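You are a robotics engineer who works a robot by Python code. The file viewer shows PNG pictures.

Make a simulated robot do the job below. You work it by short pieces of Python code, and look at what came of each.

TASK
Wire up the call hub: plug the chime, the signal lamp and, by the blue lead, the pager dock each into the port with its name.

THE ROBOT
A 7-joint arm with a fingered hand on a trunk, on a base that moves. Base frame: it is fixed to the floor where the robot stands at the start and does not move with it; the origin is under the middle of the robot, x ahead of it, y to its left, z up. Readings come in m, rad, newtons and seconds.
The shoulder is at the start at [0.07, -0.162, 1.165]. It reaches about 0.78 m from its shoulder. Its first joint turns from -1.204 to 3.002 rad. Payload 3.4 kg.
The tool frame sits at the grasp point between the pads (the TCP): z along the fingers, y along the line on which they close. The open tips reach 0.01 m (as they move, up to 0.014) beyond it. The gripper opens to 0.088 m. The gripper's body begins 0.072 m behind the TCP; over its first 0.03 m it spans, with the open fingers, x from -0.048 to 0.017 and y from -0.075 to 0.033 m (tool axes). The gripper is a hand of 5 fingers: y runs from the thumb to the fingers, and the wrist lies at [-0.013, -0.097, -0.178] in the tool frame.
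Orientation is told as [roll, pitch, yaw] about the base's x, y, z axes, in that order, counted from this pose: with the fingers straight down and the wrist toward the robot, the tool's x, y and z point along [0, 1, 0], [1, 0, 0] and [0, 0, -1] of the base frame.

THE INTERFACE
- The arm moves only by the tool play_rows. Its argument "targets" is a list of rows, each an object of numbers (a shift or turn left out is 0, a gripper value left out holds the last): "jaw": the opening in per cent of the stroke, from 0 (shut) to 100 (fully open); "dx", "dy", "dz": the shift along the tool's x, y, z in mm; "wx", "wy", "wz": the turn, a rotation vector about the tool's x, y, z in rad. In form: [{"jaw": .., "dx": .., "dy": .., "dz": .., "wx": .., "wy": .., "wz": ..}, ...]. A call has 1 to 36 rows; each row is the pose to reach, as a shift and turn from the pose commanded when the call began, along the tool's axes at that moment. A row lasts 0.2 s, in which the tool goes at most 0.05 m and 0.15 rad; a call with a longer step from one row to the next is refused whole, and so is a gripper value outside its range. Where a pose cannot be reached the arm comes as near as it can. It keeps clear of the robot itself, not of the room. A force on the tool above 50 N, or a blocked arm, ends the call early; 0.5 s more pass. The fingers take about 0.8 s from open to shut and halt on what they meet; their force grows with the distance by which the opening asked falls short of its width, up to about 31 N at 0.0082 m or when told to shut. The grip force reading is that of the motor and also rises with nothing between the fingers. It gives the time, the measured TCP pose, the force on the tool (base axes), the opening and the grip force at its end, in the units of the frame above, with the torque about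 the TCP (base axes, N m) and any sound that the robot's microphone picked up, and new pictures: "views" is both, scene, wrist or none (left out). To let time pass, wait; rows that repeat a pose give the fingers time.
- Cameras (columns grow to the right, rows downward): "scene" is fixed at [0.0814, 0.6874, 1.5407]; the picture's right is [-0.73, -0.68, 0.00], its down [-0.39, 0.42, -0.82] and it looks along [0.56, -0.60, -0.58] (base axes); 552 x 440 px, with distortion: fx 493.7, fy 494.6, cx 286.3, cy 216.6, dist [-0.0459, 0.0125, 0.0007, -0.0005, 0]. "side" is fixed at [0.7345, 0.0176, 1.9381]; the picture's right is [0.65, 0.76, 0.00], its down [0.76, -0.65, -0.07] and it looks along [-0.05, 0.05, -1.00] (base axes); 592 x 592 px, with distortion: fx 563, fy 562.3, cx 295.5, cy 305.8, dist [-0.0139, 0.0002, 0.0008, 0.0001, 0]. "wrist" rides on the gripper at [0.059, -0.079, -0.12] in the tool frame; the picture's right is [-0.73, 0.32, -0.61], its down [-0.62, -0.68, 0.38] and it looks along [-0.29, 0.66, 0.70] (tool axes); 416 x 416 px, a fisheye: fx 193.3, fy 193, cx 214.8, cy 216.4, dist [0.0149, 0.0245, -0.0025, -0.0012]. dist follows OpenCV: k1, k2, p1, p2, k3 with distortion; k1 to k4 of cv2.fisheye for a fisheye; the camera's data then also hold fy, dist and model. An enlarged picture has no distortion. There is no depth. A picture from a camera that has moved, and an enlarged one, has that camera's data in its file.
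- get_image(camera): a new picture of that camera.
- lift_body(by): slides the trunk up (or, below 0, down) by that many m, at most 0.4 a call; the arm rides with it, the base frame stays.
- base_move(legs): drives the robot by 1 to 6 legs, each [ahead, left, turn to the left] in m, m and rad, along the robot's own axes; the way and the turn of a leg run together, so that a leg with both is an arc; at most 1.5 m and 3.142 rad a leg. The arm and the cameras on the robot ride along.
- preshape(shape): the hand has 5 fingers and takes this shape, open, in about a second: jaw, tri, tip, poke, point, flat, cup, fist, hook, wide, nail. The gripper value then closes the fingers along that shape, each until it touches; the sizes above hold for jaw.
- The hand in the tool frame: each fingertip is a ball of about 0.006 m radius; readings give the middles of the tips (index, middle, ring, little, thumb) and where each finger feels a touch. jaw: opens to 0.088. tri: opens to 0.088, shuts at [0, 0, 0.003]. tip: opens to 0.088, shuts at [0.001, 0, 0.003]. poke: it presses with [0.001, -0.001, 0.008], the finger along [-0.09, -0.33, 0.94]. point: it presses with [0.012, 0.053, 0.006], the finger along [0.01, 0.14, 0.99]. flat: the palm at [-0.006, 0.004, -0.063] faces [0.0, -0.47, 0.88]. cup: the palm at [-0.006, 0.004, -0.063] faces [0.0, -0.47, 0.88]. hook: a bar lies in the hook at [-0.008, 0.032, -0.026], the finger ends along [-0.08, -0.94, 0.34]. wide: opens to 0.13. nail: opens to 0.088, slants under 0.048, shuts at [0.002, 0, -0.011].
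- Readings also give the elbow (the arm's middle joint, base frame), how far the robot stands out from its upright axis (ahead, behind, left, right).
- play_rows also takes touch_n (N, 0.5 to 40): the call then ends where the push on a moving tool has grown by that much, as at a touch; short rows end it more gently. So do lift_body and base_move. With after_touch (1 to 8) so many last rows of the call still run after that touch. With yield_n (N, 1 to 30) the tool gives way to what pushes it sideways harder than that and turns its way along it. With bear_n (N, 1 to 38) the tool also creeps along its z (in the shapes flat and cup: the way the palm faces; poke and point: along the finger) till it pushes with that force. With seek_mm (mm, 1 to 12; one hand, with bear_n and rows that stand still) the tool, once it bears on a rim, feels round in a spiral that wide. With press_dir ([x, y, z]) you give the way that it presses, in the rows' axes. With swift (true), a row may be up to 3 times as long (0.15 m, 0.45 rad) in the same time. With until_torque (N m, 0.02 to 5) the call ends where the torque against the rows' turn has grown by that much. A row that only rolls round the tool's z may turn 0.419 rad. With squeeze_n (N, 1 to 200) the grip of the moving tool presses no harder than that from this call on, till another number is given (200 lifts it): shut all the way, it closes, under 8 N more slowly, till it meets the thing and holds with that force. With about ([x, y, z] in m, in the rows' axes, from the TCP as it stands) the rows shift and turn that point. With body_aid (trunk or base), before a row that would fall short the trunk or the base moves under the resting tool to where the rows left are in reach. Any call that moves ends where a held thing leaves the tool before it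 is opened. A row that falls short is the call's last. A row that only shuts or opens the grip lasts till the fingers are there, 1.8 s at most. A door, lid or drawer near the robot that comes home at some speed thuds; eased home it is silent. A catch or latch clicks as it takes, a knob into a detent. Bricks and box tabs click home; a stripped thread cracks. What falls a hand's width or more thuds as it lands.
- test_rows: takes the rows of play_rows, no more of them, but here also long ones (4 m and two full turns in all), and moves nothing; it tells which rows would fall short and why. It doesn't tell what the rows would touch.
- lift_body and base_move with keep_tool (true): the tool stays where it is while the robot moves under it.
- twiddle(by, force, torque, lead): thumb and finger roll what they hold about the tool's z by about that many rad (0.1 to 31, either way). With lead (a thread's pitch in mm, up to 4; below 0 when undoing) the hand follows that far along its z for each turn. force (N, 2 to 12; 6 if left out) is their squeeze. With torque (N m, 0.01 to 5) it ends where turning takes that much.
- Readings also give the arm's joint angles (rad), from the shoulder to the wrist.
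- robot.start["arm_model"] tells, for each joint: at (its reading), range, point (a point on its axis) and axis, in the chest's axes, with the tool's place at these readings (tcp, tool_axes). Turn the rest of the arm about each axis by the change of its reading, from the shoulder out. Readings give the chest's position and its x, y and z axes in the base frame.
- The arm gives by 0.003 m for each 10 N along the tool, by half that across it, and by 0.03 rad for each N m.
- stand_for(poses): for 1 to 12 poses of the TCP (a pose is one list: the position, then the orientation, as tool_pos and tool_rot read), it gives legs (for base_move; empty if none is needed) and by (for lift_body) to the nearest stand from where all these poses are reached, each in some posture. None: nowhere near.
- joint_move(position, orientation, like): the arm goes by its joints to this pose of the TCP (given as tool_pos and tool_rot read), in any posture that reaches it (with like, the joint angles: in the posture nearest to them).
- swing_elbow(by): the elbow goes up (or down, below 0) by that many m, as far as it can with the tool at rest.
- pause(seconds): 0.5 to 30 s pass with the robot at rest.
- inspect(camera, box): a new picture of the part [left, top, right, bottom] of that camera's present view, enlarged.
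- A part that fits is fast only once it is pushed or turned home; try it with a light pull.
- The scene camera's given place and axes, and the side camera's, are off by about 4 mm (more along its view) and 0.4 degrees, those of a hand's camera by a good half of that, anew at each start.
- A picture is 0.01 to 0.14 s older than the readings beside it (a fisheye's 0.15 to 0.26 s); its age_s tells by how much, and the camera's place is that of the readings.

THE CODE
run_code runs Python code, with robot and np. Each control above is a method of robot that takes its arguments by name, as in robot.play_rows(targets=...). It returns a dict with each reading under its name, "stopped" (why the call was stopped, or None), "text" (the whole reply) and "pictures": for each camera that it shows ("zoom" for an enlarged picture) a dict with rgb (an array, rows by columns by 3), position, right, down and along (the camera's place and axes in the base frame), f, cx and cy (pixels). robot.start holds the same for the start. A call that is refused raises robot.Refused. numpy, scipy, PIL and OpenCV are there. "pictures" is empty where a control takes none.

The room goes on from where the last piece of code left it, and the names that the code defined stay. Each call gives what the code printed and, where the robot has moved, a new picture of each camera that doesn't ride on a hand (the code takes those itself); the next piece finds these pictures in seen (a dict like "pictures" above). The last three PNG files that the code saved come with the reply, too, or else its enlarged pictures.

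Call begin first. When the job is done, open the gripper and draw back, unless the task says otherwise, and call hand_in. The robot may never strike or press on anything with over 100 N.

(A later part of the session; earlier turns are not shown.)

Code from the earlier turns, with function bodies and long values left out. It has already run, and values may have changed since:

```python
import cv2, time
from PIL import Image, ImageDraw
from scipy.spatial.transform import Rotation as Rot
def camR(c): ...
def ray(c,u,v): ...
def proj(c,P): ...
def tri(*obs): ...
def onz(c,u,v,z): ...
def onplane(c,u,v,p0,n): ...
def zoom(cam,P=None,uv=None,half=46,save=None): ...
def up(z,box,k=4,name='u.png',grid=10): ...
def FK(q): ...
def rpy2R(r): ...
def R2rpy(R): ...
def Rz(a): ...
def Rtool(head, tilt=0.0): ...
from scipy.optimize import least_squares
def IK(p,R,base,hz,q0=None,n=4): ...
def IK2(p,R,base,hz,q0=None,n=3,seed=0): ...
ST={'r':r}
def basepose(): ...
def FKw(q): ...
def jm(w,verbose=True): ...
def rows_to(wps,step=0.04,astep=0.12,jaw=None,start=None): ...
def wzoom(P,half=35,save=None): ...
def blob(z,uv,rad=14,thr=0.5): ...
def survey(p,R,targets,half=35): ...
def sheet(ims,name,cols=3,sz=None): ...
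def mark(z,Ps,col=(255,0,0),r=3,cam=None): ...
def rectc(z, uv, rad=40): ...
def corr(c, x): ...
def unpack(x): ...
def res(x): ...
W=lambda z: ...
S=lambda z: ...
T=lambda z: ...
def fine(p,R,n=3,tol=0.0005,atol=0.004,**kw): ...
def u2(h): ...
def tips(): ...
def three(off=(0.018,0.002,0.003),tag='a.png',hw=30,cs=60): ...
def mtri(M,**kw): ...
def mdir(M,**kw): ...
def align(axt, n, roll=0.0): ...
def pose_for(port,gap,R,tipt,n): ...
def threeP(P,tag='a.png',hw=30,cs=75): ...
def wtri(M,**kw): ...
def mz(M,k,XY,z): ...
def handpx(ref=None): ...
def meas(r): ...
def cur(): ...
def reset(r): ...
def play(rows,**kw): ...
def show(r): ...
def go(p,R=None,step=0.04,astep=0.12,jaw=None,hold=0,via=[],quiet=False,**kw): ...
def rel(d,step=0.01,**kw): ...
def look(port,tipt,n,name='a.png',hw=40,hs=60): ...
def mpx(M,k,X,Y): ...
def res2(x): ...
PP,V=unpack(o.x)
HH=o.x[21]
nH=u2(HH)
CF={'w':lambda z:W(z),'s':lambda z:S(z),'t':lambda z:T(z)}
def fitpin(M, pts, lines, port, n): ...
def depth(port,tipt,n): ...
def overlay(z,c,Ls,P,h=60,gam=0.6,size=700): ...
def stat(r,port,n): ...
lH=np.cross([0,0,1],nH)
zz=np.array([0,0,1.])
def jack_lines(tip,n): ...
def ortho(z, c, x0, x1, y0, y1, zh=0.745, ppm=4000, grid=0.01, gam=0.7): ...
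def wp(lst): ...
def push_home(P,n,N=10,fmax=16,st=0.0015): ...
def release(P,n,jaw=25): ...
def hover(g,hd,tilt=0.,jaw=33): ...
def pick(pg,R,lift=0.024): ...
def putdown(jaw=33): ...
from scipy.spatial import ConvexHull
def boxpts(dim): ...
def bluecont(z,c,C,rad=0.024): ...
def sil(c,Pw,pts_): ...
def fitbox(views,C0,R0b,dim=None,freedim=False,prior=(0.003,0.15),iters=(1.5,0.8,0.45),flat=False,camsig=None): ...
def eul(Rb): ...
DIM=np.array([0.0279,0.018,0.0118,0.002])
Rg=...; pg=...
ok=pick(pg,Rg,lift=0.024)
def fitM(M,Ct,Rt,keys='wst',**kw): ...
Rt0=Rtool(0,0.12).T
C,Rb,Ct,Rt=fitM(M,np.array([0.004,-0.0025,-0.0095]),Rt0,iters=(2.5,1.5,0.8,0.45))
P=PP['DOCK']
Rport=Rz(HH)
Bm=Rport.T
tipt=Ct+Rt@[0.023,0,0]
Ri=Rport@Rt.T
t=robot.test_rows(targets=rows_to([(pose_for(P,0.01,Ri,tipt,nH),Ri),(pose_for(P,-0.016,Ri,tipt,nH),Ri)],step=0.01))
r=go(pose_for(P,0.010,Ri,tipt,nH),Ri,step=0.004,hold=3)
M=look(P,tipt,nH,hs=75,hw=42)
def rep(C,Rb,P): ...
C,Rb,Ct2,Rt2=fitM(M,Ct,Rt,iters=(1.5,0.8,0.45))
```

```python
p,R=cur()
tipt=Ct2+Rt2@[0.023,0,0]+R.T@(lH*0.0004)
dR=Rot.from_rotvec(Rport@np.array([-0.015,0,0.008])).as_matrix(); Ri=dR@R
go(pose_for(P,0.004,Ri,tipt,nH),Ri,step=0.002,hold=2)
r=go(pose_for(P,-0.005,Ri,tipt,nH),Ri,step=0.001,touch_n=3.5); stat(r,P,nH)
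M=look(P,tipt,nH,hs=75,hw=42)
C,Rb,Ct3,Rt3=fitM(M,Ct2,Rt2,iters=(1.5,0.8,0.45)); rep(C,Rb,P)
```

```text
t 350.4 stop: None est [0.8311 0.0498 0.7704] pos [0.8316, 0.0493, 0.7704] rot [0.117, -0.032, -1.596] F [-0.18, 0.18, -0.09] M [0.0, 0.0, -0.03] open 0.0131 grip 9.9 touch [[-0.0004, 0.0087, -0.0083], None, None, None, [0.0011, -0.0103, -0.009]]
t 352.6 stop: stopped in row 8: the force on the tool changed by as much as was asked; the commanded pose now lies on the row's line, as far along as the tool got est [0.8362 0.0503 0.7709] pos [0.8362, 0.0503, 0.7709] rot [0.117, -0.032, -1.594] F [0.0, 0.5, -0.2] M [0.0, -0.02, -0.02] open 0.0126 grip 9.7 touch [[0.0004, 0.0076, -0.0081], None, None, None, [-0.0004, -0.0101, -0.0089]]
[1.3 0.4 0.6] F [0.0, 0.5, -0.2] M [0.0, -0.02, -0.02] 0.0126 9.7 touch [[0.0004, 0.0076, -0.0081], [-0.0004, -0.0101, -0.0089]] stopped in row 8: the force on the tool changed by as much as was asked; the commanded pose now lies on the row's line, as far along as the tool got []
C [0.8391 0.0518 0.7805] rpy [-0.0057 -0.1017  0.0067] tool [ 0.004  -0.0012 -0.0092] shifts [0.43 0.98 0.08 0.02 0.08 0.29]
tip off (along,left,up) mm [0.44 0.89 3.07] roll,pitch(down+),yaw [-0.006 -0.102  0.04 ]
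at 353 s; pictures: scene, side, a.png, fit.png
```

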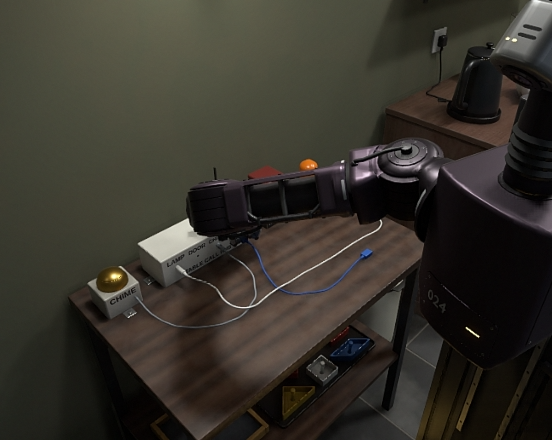

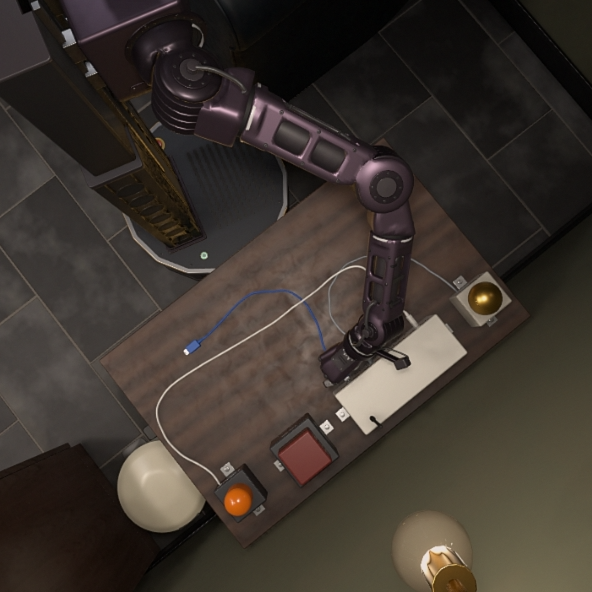

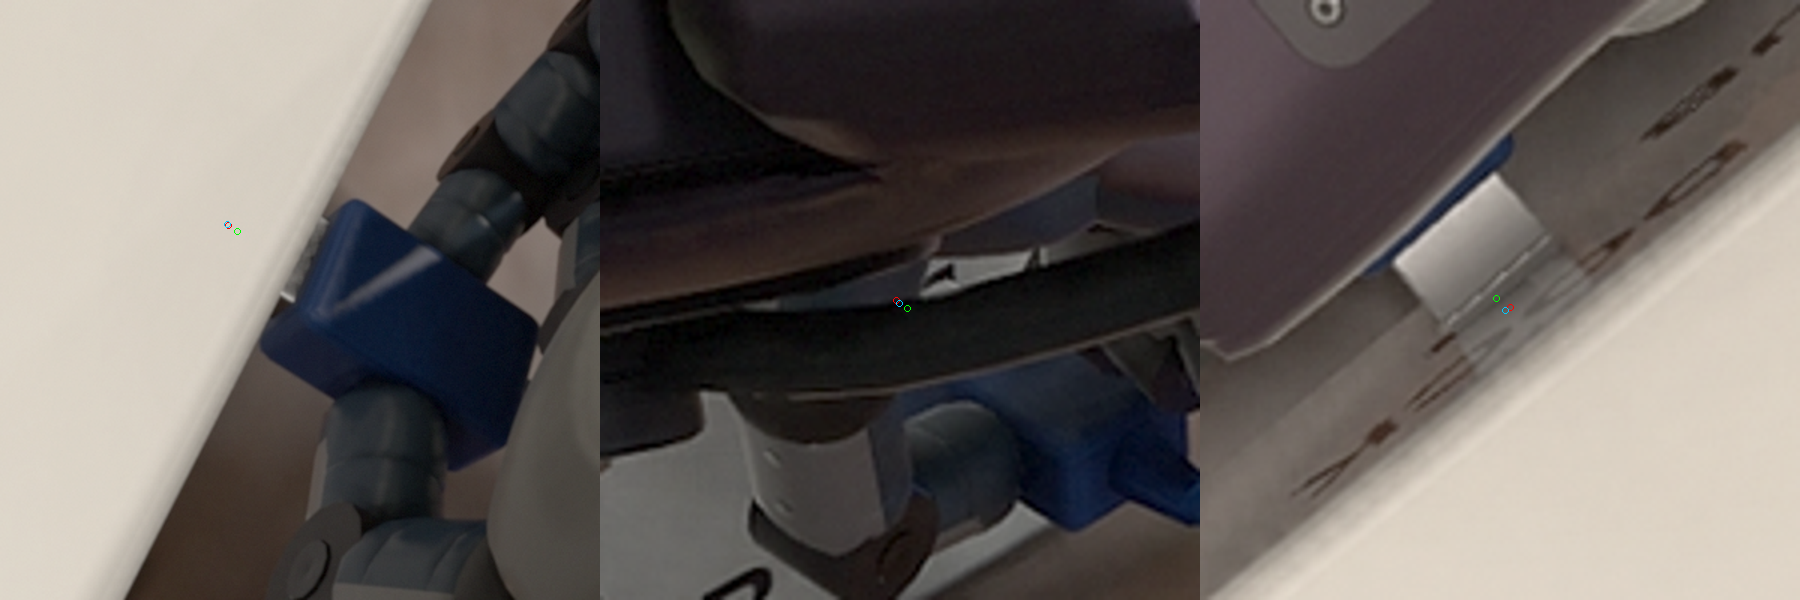

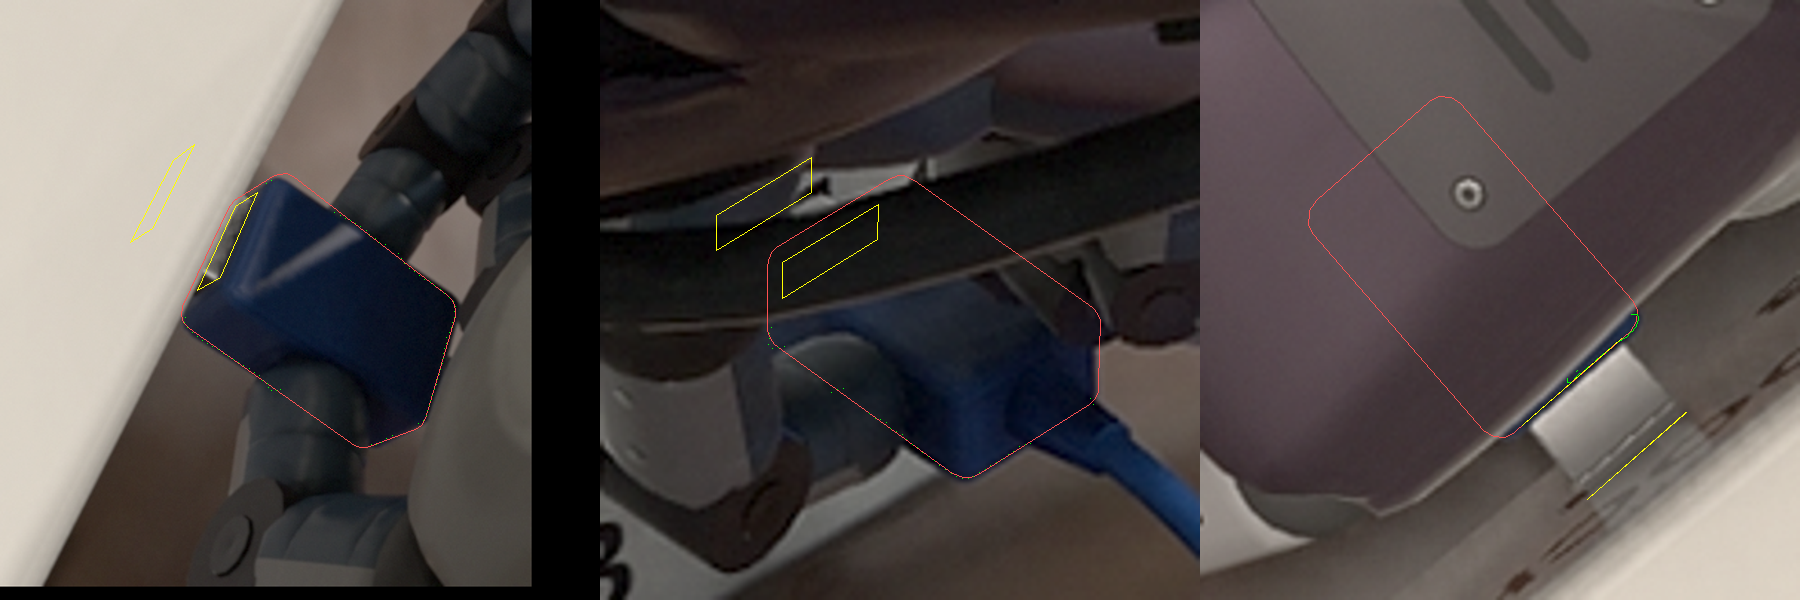

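```python
r=rel(-nH*0.007,step=0.002,hold=3)
r=robot.swing_elbow(by=0.04); ST['r']=r; print(r['joint angles'],r['elbow'],r['tool_pos'])
r=robot.pause(seconds=0.6); ST['r']=r
M=look(P,tipt,nH,hs=75,hw=42)
C,Rb,Ct3,Rt3=fitM(M,Ct3,Rt3,iters=(1.5,0.8,0.45,0.45)); rep(C,Rb,P)
```

```text
t 354.0 stop: None est [0.8293 0.0505 0.7704] pos [0.8295, 0.0505, 0.7699] rot [0.117, -0.032, -1.594] F [0.13, -0.28, -0.29] M [-0.01, 0.03, -0.04] open 0.0126 grip 9.8 touch [[0.0014, 0.0085, -0.0091], None, None, None, [0.0005, -0.0099, -0.0094]]
[1.435, 0.754, 2.452, 1.3, -2.82, -0.461, 1.817] [0.64, 0.2634, 1.1263] [0.8295, 0.05, 0.7699]
C [0.8323 0.0524 0.7789] rpy [ 0.0939 -0.0901  0.0572] tool [ 0.0039 -0.0017 -0.0081] shifts [ 0.95 -0.01  0.1   0.28  0.19  0.31]
tip off (along,left,up) mm [-6.36  2.43  1.21] roll,pitch(down+),yaw [ 0.094 -0.09   0.091]
at 356 s; pictures: scene, side, a.png, fit.png
```

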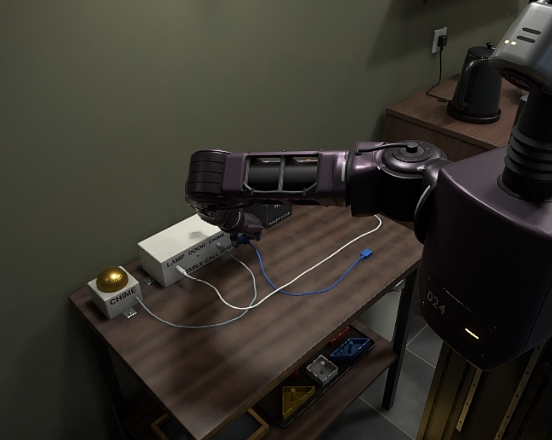

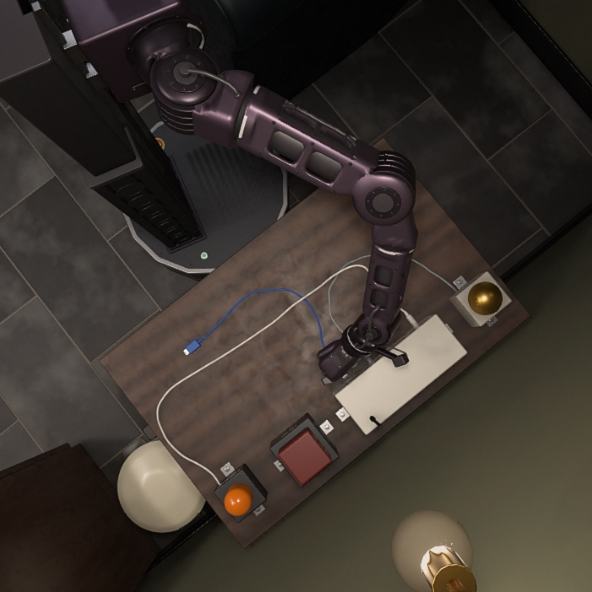

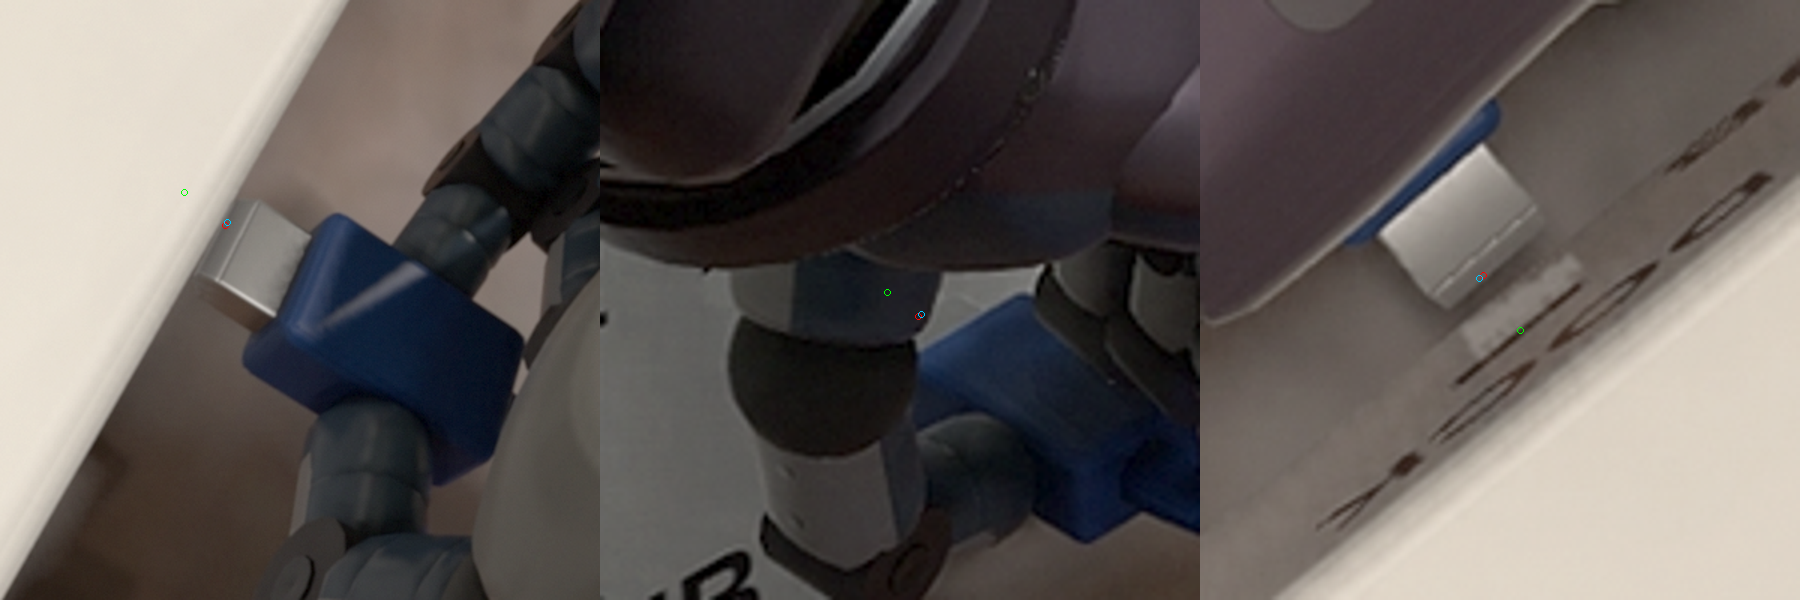

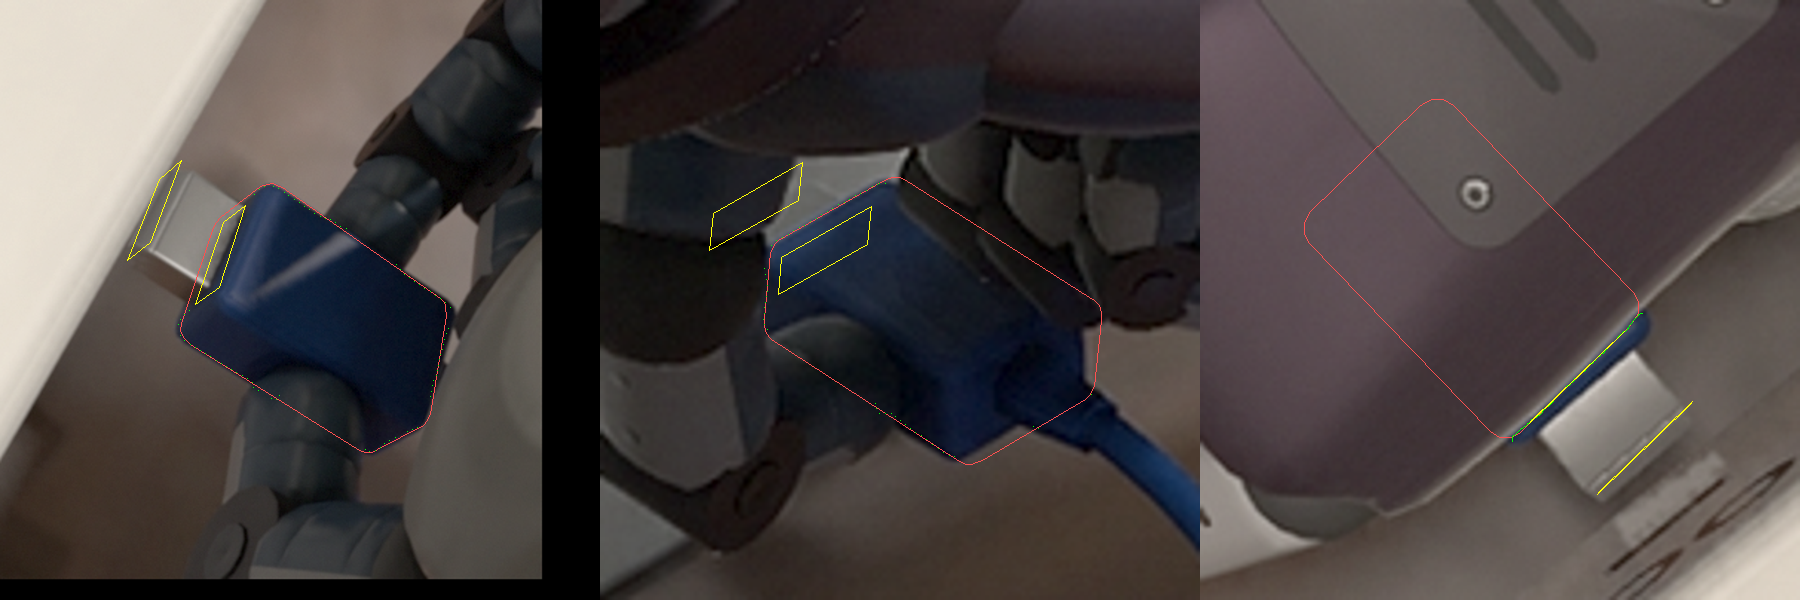

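```python
def bluecont(z,c,C,rad=0.024):
    im=z['rgb'].astype(np.float32); im=cv2.GaussianBlur(im,(0,0),0.7)
    s=(im[...,2]-im[...,0])/(im[...,2]+im[...,0]+12)
    k=4; S4=cv2.resize(s,None,fx=k,fy=k,interpolation=cv2.INTER_CUBIC)
    m=(S4>0.15).astype(np.uint8); m=cv2.morphologyEx(m,cv2.MORPH_OPEN,np.ones((5,5),np.uint8))
    cs,_=cv2.findContours(m,cv2.RETR_EXTERNAL,cv2.CHAIN_APPROX_NONE)
    q4=np.concatenate([q[:,0] for q in cs if len(q)>60]); pts_=(q4+0.5)/k-0.5
    mb=cv2.GaussianBlur(m.astype(np.float32),(0,0),6); gy,gx=np.gradient(mb)
    N=-np.c_[gx[q4[:,1],q4[:,0]],gy[q4[:,1],q4[:,0]]]; N/=np.linalg.norm(N,axis=1)[:,None]+1e-9
    dist=np.dot(C-c['position'],c['along']); uv=proj(c,C); sc=dist/c['f']
    keep=np.linalg.norm(pts_-uv,axis=1)<rad/sc*1.5
    H,Wd=s.shape
    def col(t): 
        o_=np.clip((pts_+N*t).round().astype(int),0,[Wd-1,H-1]); return im[o_[:,1],o_[:,0]]
    co=col(4); ci=col(-3)
    keep&=(co[:,0]>co[:,2]+1)&(co[:,1]>co[:,2]-1)&((ci[:,2]-ci[:,0])/(ci[:,2]+ci[:,0]+12)>0.24)
    st=max(1,keep.sum()//250)
    return pts_[keep][::st],sc,N[keep][::st]
def sil(c,Pw,pts_,normals=False):
    q=proj(c,Pw); h=ConvexHull(q); D=pts_@h.equations[:,:2].T+h.equations[:,2]
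    if normals: return D.max(1),h.equations[D.argmax(1),:2]
    return D.max(1),q[h.vertices]
def fitbox(views,C0,R0b,dim=None,freedim=False,prior=(0.003,0.08),iters=(1.5,0.8,0.45),flat=False,camsig=None):
    dim=DIM if dim is None else dim
    data=[(z,c)+bluecont(z,c,C0) for z,c in views]
    x=np.zeros(10+2*len(views))
    def model(x):
        d=dim+x[6:10]*freedim; return boxpts(d)@(Rot.from_rotvec(x[3:6]).as_matrix()@R0b).T+C0+x[:3],d
    for th in iters:
        Pw,_=model(x); sel=[]
        for j,(z,c,p_,sc,N) in enumerate(data):
            if len(p_)==0: sel.append(np.zeros(0,bool)); continue
            dd,nn=sil(c,Pw,p_+x[10+2*j:12+2*j]/sc,True); sel.append((np.abs(dd*sc*1000)<th)&((nn*N).sum(1)>0.9))
        def ff(x):
            Pw,_=model(x); out=[]
            for j,((z,c,p_,sc,N),s_) in enumerate(zip(data,sel)):
                if s_.sum(): out.append(sil(c,Pw,p_[s_]+x[10+2*j:12+2*j]/sc)[0]*sc*1000/(0.12 if sc<0.0002 else 0.25))
            e=np.concatenate(out); e=np.sign(e)*np.sqrt(np.log1p(e**2))*0.5
            return np.r_[e,x[:3]/prior[0],x[3:6]/(prior[1] if not flat else np.array([1e-4,1e-4,0.3])),x[6:10]/0.002,x[10:]/np.repeat(camsig or [0.0004]*len(views),2)]
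        oo=least_squares(ff,x,x_scale=np.r_[[1e-3]*3,[0.03]*3,[1e-3]*(4+2*len(views))],max_nfev=25); x=oo.x
    print('sigma',np.sqrt(np.diag(np.linalg.inv(oo.jac.T@oo.jac)))[:6].round(4),[int(s_.sum()) for s_ in sel])
    Pw,d=model(x); Rb=Rot.from_rotvec(x[3:6]).as_matrix()@R0b; C=C0+x[:3]; ims=[]
    for j,((z,c,p_,sc,N),s_) in enumerate(zip(data,sel)):
        sh=x[10+2*j:12+2*j]/sc; u,v=proj(c,C+Rb@[0.004,0,0]); h=int(0.028/sc*(1.2 if sc<0.0002 else 1)); k=600/(2*h); bx=np.array([int(u)-h,int(v)-h,int(u)+h,int(v)+h])
        im=Image.fromarray((255*(z['rgb']/255.)**0.7).astype(np.uint8)).crop(tuple(bx)).resize((600,600),Image.BICUBIC); dr=ImageDraw.Draw(im)
        tr=lambda q:[tuple(a) for a in (q-sh-bx[:2]+0.5)*k-0.5]
        q=sil(c,Pw,np.zeros((1,2)))[1]; dr.line(tr(np.r_[q,q[:1]]),fill=(255,80,80))
        for a in tr(p_[s_]+sh): dr.point(a,fill=(0,255,0))
        for xx in (d[0]/2,d[0]/2+0.009):
            dr.line(tr(proj(c,np.array([[xx,.006,.0022],[xx,-.006,.0022],[xx,-.006,-.0022],[xx,.006,-.0022],[xx,.006,.0022]])@Rb.T+C)),fill=(255,255,0))
        ims.append(im)
    sheet(ims,'fit.png',cols=3)
    return C,Rb,d,x[10:]*1000
C,Rb,Ct3,Rt3=fitM(M,Ct2,Rt2,iters=(2.0,1.2,0.7,0.45)); rep(C,Rb,P)
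def portview(z,P,name='b.png',dz=0.0,ppm=25000):
    c=T(z); al=np.arange(0.004,-0.018,-1/ppm); lf=np.arange(0.014,-0.014,-1/ppm)
    G=P+al[:,None,None]*nH+lf[None,:,None]*lH+zz*dz
    uv=proj(c,G.reshape(-1,3)).reshape(len(al),len(lf),2).astype(np.float32)
    im=cv2.remap(z['rgb'],uv[...,0],uv[...,1],cv2.INTER_CUBIC); im=Image.fromarray((255*(im/255.)**0.7).astype(np.uint8)); d=ImageDraw.Draw(im)
    for k in range(-13,14):
        u=(0.014-k/1000)*ppm; d.line([(u,0),(u,10)],fill=(255,255,0)); d.text((u-5,12),str(k),fill=(255,255,0))
        if k in(-6,6):
            for v in range(0,im.height,12): d.point((u,v),fill=(255,0,0))
    for k in range(-17,4):
        v=(0.004-k/1000)*ppm; d.line([(0,v),(10,v)],fill=(255,255,0)); d.text((12,v-5),str(k),fill=(255,255,0))
    if name: im.save(name)
    return im
portview(M['t'],P)
```

```text
sigma [0.0002 0.0003 0.0004 0.011  0.0072 0.0062] [230, 125, 96]
C [0.8331 0.0525 0.7786] rpy [ 0.0792 -0.0032 -0.0077] tool [ 0.0046 -0.0018 -0.0077] shifts [ 0.41 -0.22  0.09  0.56 -0.33  0.61]
tip off (along,left,up) mm [-5.45  1.04 -1.08] roll,pitch(down+),yaw [ 0.079 -0.003  0.026]
at 356 s; pictures: fit.png, b.png
```

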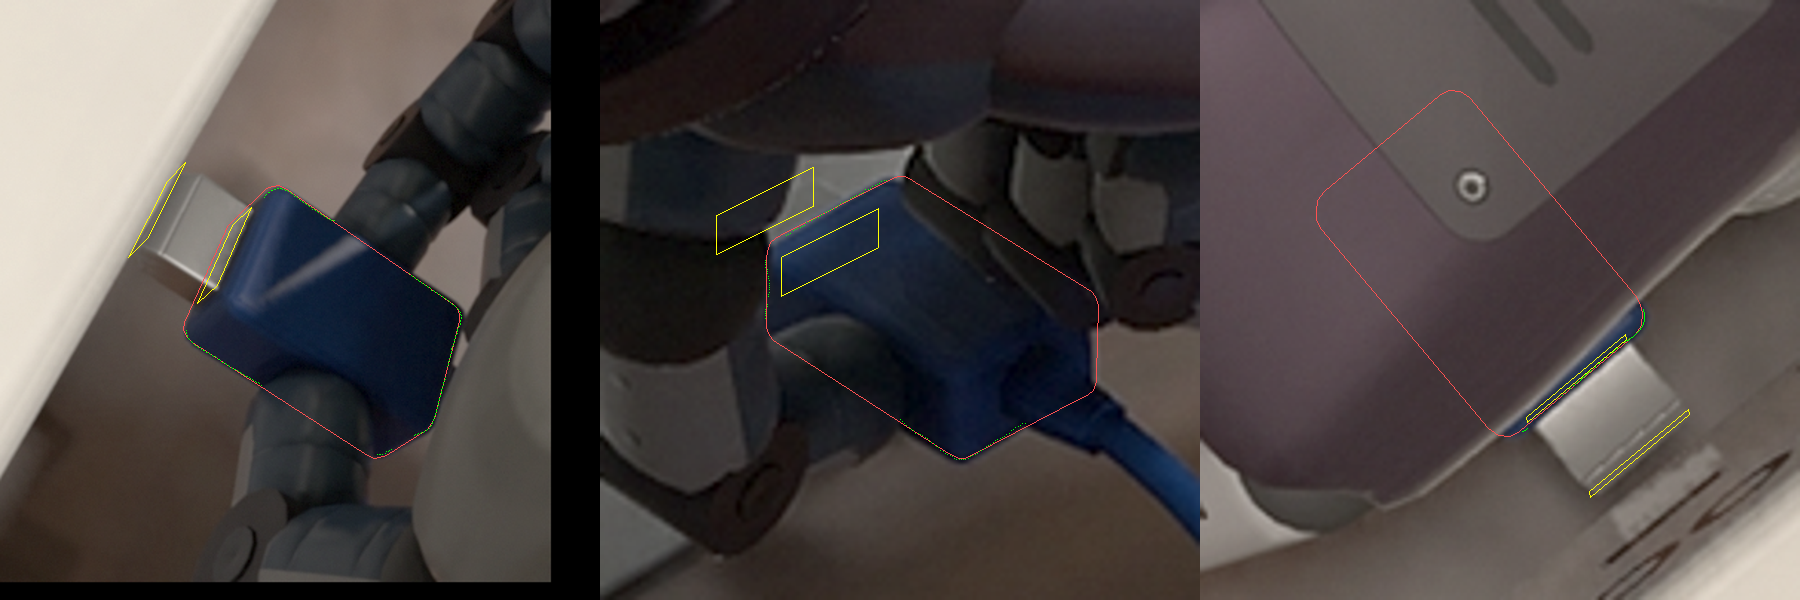

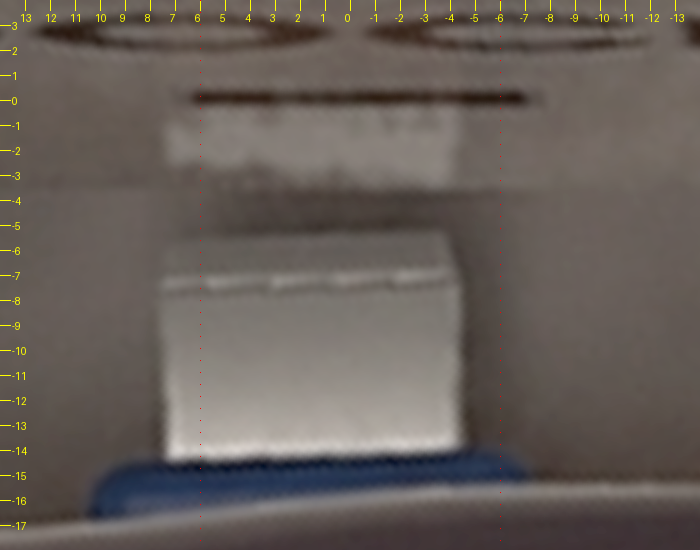

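```python
def azoom(cam,P,half,n=4):
    zs=[zoom(cam,P=P,half=half) for k in range(n)]
    z=dict(zs[0]); z['rgb']=np.mean([q['rgb'].astype(float) for q in zs],0).round().astype(np.uint8); return z
def nudge(d,w,step=0.001,hold=3,**kw):
    # d: (along,left,up) mm; w: turn about those axes, round the plug's tip
    p,R=cur(); tp=p+R@tipt; Rn=Rot.from_rotvec(Rport@np.array(w,float)).as_matrix()@R
    return go(tp+Rport@np.array(d,float)/1000-Rn@tipt,Rn,step=step,astep=0.02,hold=hold,**kw)
tipt=Ct3+Rt3@[0.023,0,0]
r=nudge([2.5,-1.9,0.6],[-0.045,0,-0.028])
def check(P,Ct,Rt):
    p,R=cur(); Cg=p+R@Ct
    M={'tool':(p,R),'w':wzoom(Cg,half=40),'s':azoom('scene',Cg,46),'t':azoom('side',Cg+nH*0.02,49,2)}
    C,Rb,Ct,Rt=fitM(M,Ct,Rt,iters=(1.5,0.9,0.5,0.4)); rep(C,Rb,P); portview(M['t'],P)
    return M,Ct,Rt
M,Ct3,Rt3=check(P,Ct3,Rt3); print(ST['r']['joint angles'])
```

```text
t 357.2 stop: None est [0.8315 0.0491 0.7709] pos [0.8312, 0.0494, 0.7705] rot [0.117, -0.081, -1.618] F [-0.17, 0.08, -0.07] M [0.03, -0.02, -0.02] open 0.0126 grip 9.5 touch [[0.0014, 0.0083, -0.0091], None, None, None, [0.0009, -0.0101, -0.0097]]
sigma [0.0002 0.0002 0.0003 0.0111 0.0066 0.0054] [200, 80, 179]
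C [0.8354 0.0519 0.7804] rpy [ 0.022  -0.0278 -0.0512] tool [ 0.0049 -0.0022 -0.0092] shifts [-0.1  -0.3   0.03  0.19 -0.17  0.15]
tip off (along,left,up) mm [-3.09 -0.5   1.25] roll,pitch(down+),yaw [ 0.022 -0.028 -0.018]
[1.337, 0.7, 2.41, 1.241, -2.691, -0.548, 1.791]
at 357 s; pictures: scene, side, fit.png, b.png
```

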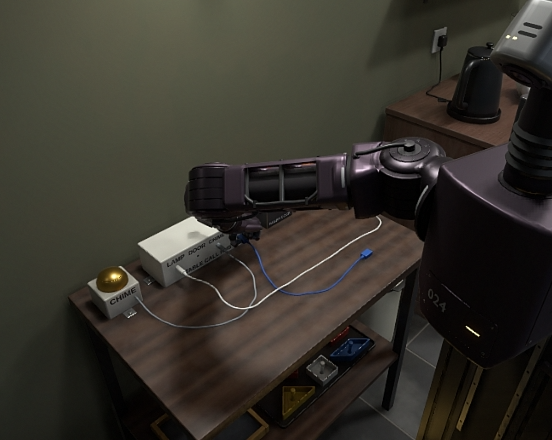

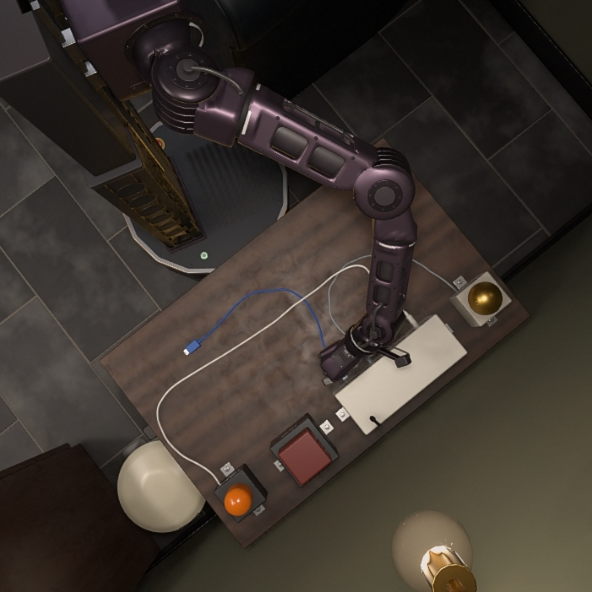

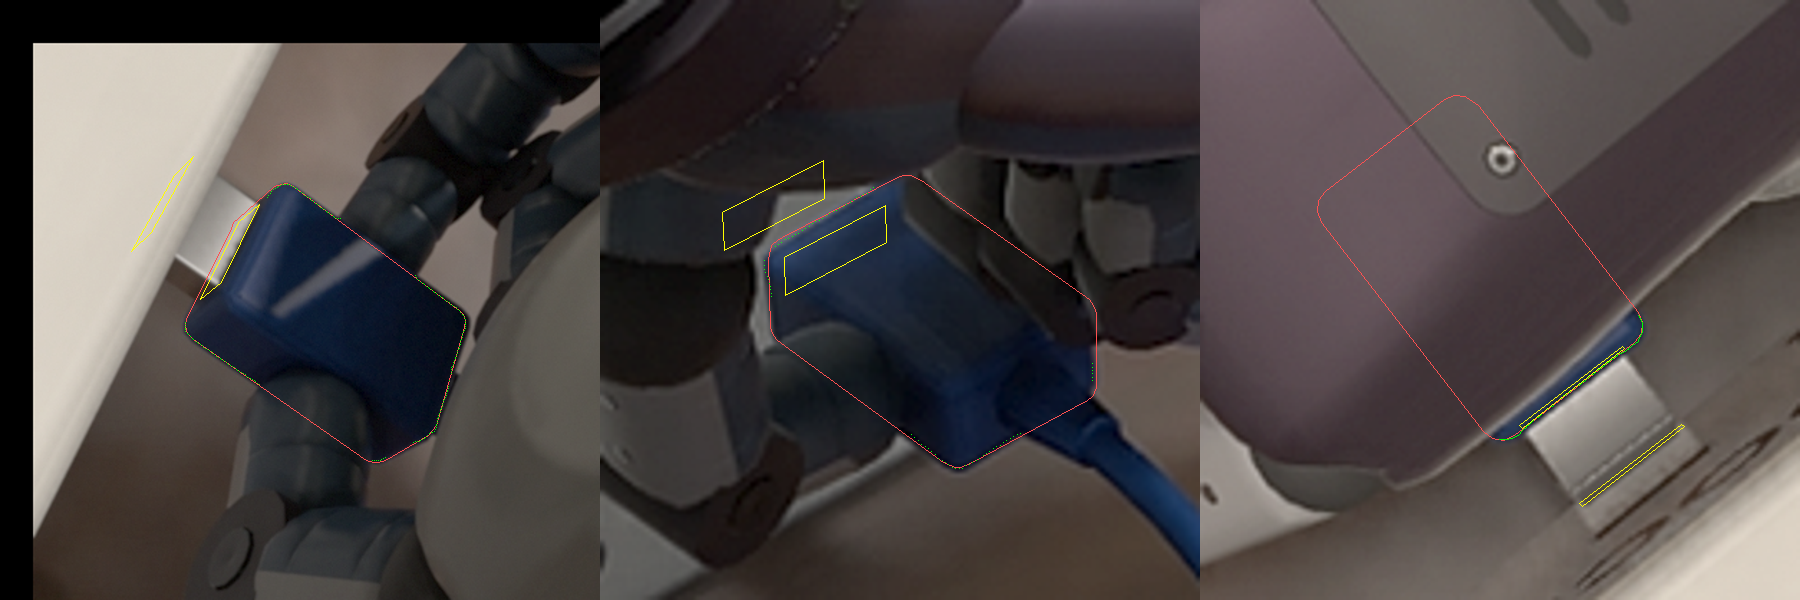

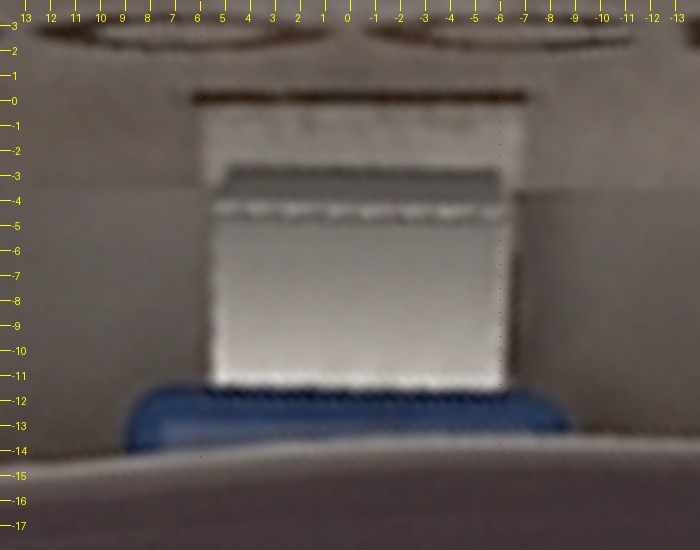

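```python
tipt=Ct3+Rt3@[0.023,0,0]; 
r=nudge([1.5,0,-0.5],[0,0,0.008],quiet=True); stat(r,P,nH)
for k in range(4):
    r=rel(nH*0.0012,step=0.001,hold=2,quiet=True); stat(r,P,nH)
    if r['stopped'] or abs(r['mean force'][0])>4.5: break
M,Ct4,Rt4=check(P,Ct3,Rt3)
```

```text
[-1.8 -0.3  0.8] F [-0.07, 0.17, -0.4] M [0.02, -0.01, -0.01] 0.0126 10.4 touch [[0.0016, 0.0082, -0.009], [0.0006, -0.01, -0.009]] None []
[-0.5 -0.3  1.3] F [-0.16, 0.14, -0.26] M [-0.02, -0.04, 0.02] 0.0126 10.1 touch [[0.0024, 0.0088, -0.0083], [0.0011, -0.0093, -0.0108]] None []
[ 0.7 -0.3  1.6] F [-1.24, 0.05, -1.01] M [0.01, 0.01, -0.04] 0.0125 10.1 touch [[0.0012, 0.008, -0.0096], [0.0009, -0.0096, -0.0102]] None []
[ 2.1 -0.6  1.4] F [-2.36, -0.19, -0.61] M [-0.02, -0.04, -0.02] 0.0125 10.0 touch [[0.0012, 0.0086, -0.0107], [0.0022, -0.0102, -0.0103]] None []
[ 3.3 -1.   1.7] F [-3.09, 0.78, -0.36] M [0.02, -0.01, 0.03] 0.0124 10.1 touch [[0.0018, 0.0073, -0.0084], [0.0006, -0.0104, -0.0106]] None []
sigma [0.0004 0.0003 0.0004 0.0189 0.0127 0.0104] [171, 46, 8]
C [0.841  0.05   0.7793] rpy [-0.0042  0.0173 -0.0398] tool [ 0.0039 -0.0012 -0.0076] shifts [-0.34 -0.26  0.01  0.13 -0.27  0.11]
tip off (along,left,up) mm [ 2.51 -1.88 -0.83] roll,pitch(down+),yaw [-0.004  0.017 -0.006]
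at 362 s; pictures: scene, side, fit.png, b.png
```

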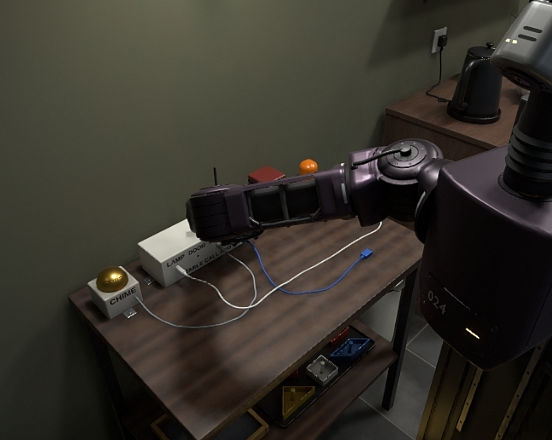

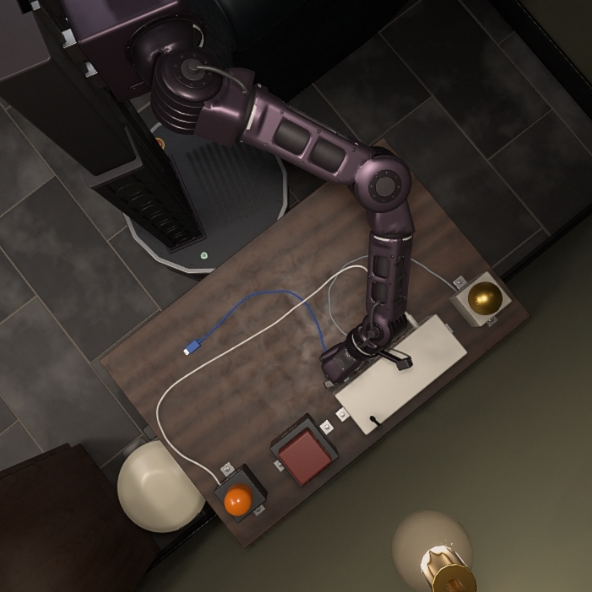

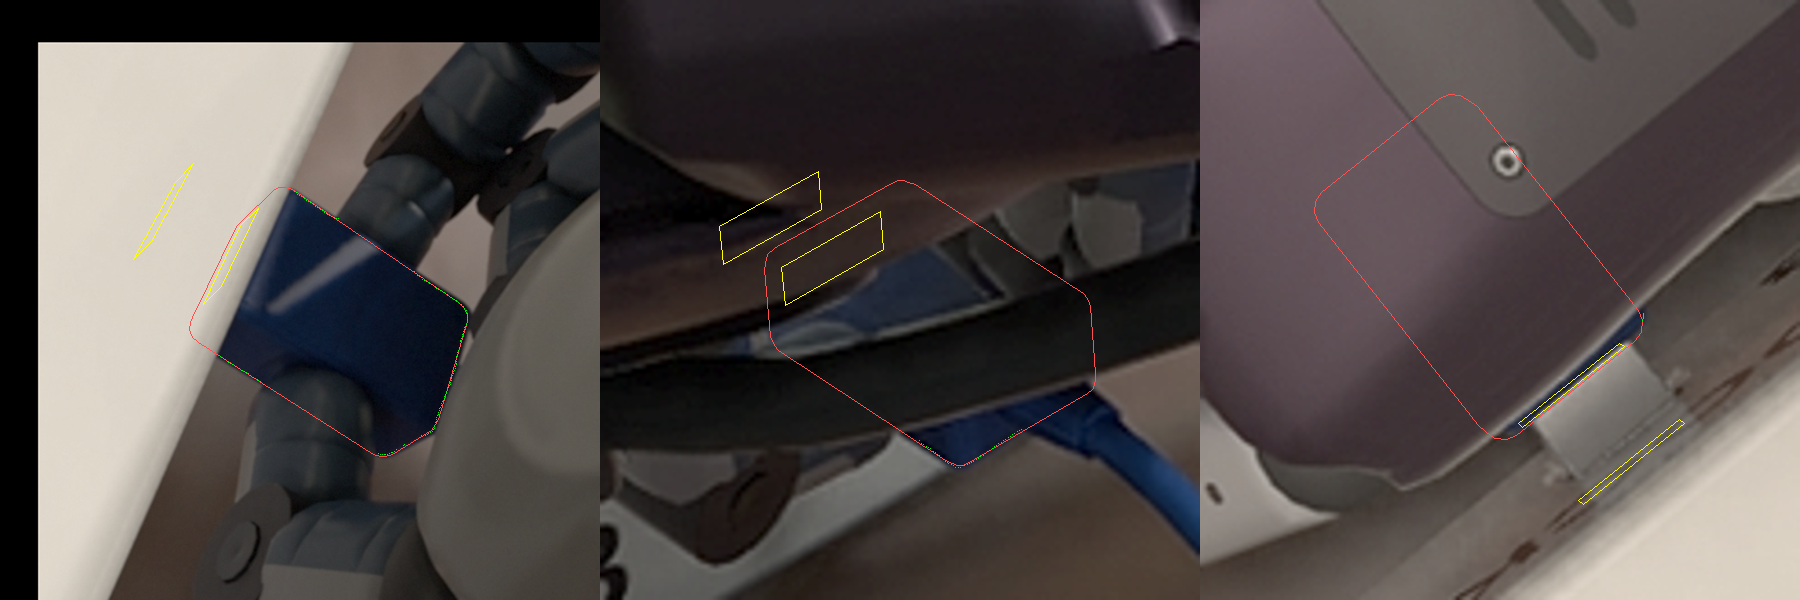

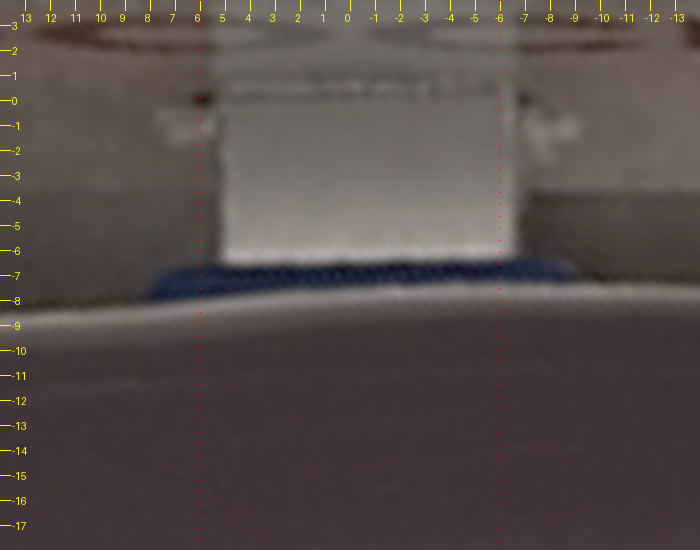

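```python
r=play([{'jaw':0}]*2,squeeze_n=14); stat(r,P,nH)
r=rel(lH*0.0004-zz*0.0003,step=0.001,hold=2,quiet=True); stat(r,P,nH)
print(push_home(P,nH,N=9,fmax=16))
M=look(P,tipt,nH,hs=90,hw=42); portview(M['t'],P)
```

```text
[ 3.3 -1.   1.7] F [-3.99, 0.02, -0.4] M [-0.01, -0.04, -0.02] 0.012 13.7 touch [[0.0042, 0.0083, -0.0089], [0.0031, -0.0101, -0.0092]] None []
[ 3.1 -0.8  1.4] F [-3.66, -1.87, -0.28] M [0.01, -0.03, 0.0] 0.0117 14.0 touch [[0.0037, 0.0086, -0.0092], [0.0029, -0.0104, -0.01]] None []
[ 4.3 -0.6  1.6] F [-5.56, 0.56, 0.07] M [0.01, -0.02, -0.01] 0.011 14.3 touch [[0.0017, 0.0077, -0.0093], [0.0017, -0.0109, -0.0096]] None []
[ 5.7 -0.7  1.3] F [-7.25, 0.81, -0.64] M [0.0, -0.07, 0.04] 0.0109 14.5 touch [[0.0028, 0.0068, -0.009], [0.0016, -0.0117, -0.0106]] None []
[ 6.8 -0.8  1.4] F [-8.96, 0.75, -0.4] M [0.01, -0.07, -0.03] 0.0109 13.8 touch [[0.0024, 0.0072, -0.0096], [0.0028, -0.0109, -0.0098]] None []
[ 7.8 -1.   1.2] F [-9.93, 1.0, -0.99] M [-0.02, -0.09, 0.04] 0.0109 13.8 touch [[0.0009, 0.0073, -0.0093], [0.0014, -0.0114, -0.0098]] None []
[ 8.6 -1.1  1.1] F [-10.09, 0.16, -0.44] M [0.0, -0.15, 0.05] 0.0111 14.3 touch [[0.0015, 0.0075, -0.0091], [-0.0001, -0.01, -0.0098]] None []
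[ 9.4 -0.8  1.2] F [-12.33, 0.8, -0.66] M [-0.02, -0.16, 0.03] 0.0116 14.1 touch [[0.0011, 0.0076, -0.011], [0.0024, -0.0114, -0.0111]] None []
[11.2 -0.8  1.2] F [-9.07, 1.02, 0.17] M [0.0, -0.09, 0.01] 0.0119 14.2 touch [[0.0017, 0.007, -0.0099], [0.0025, -0.0107, -0.0108]] None ['heard: snap']
[12.5 -0.4  1.6] F [-11.26, 0.3, 0.58] M [-0.01, -0.11, 0.02] 0.012 14.3 touch [[0.0021, 0.0077, -0.0115], [0.002, -0.01, -0.0112]] None []
True
at 370 s; pictures: scene, side, a.png, b.png
```

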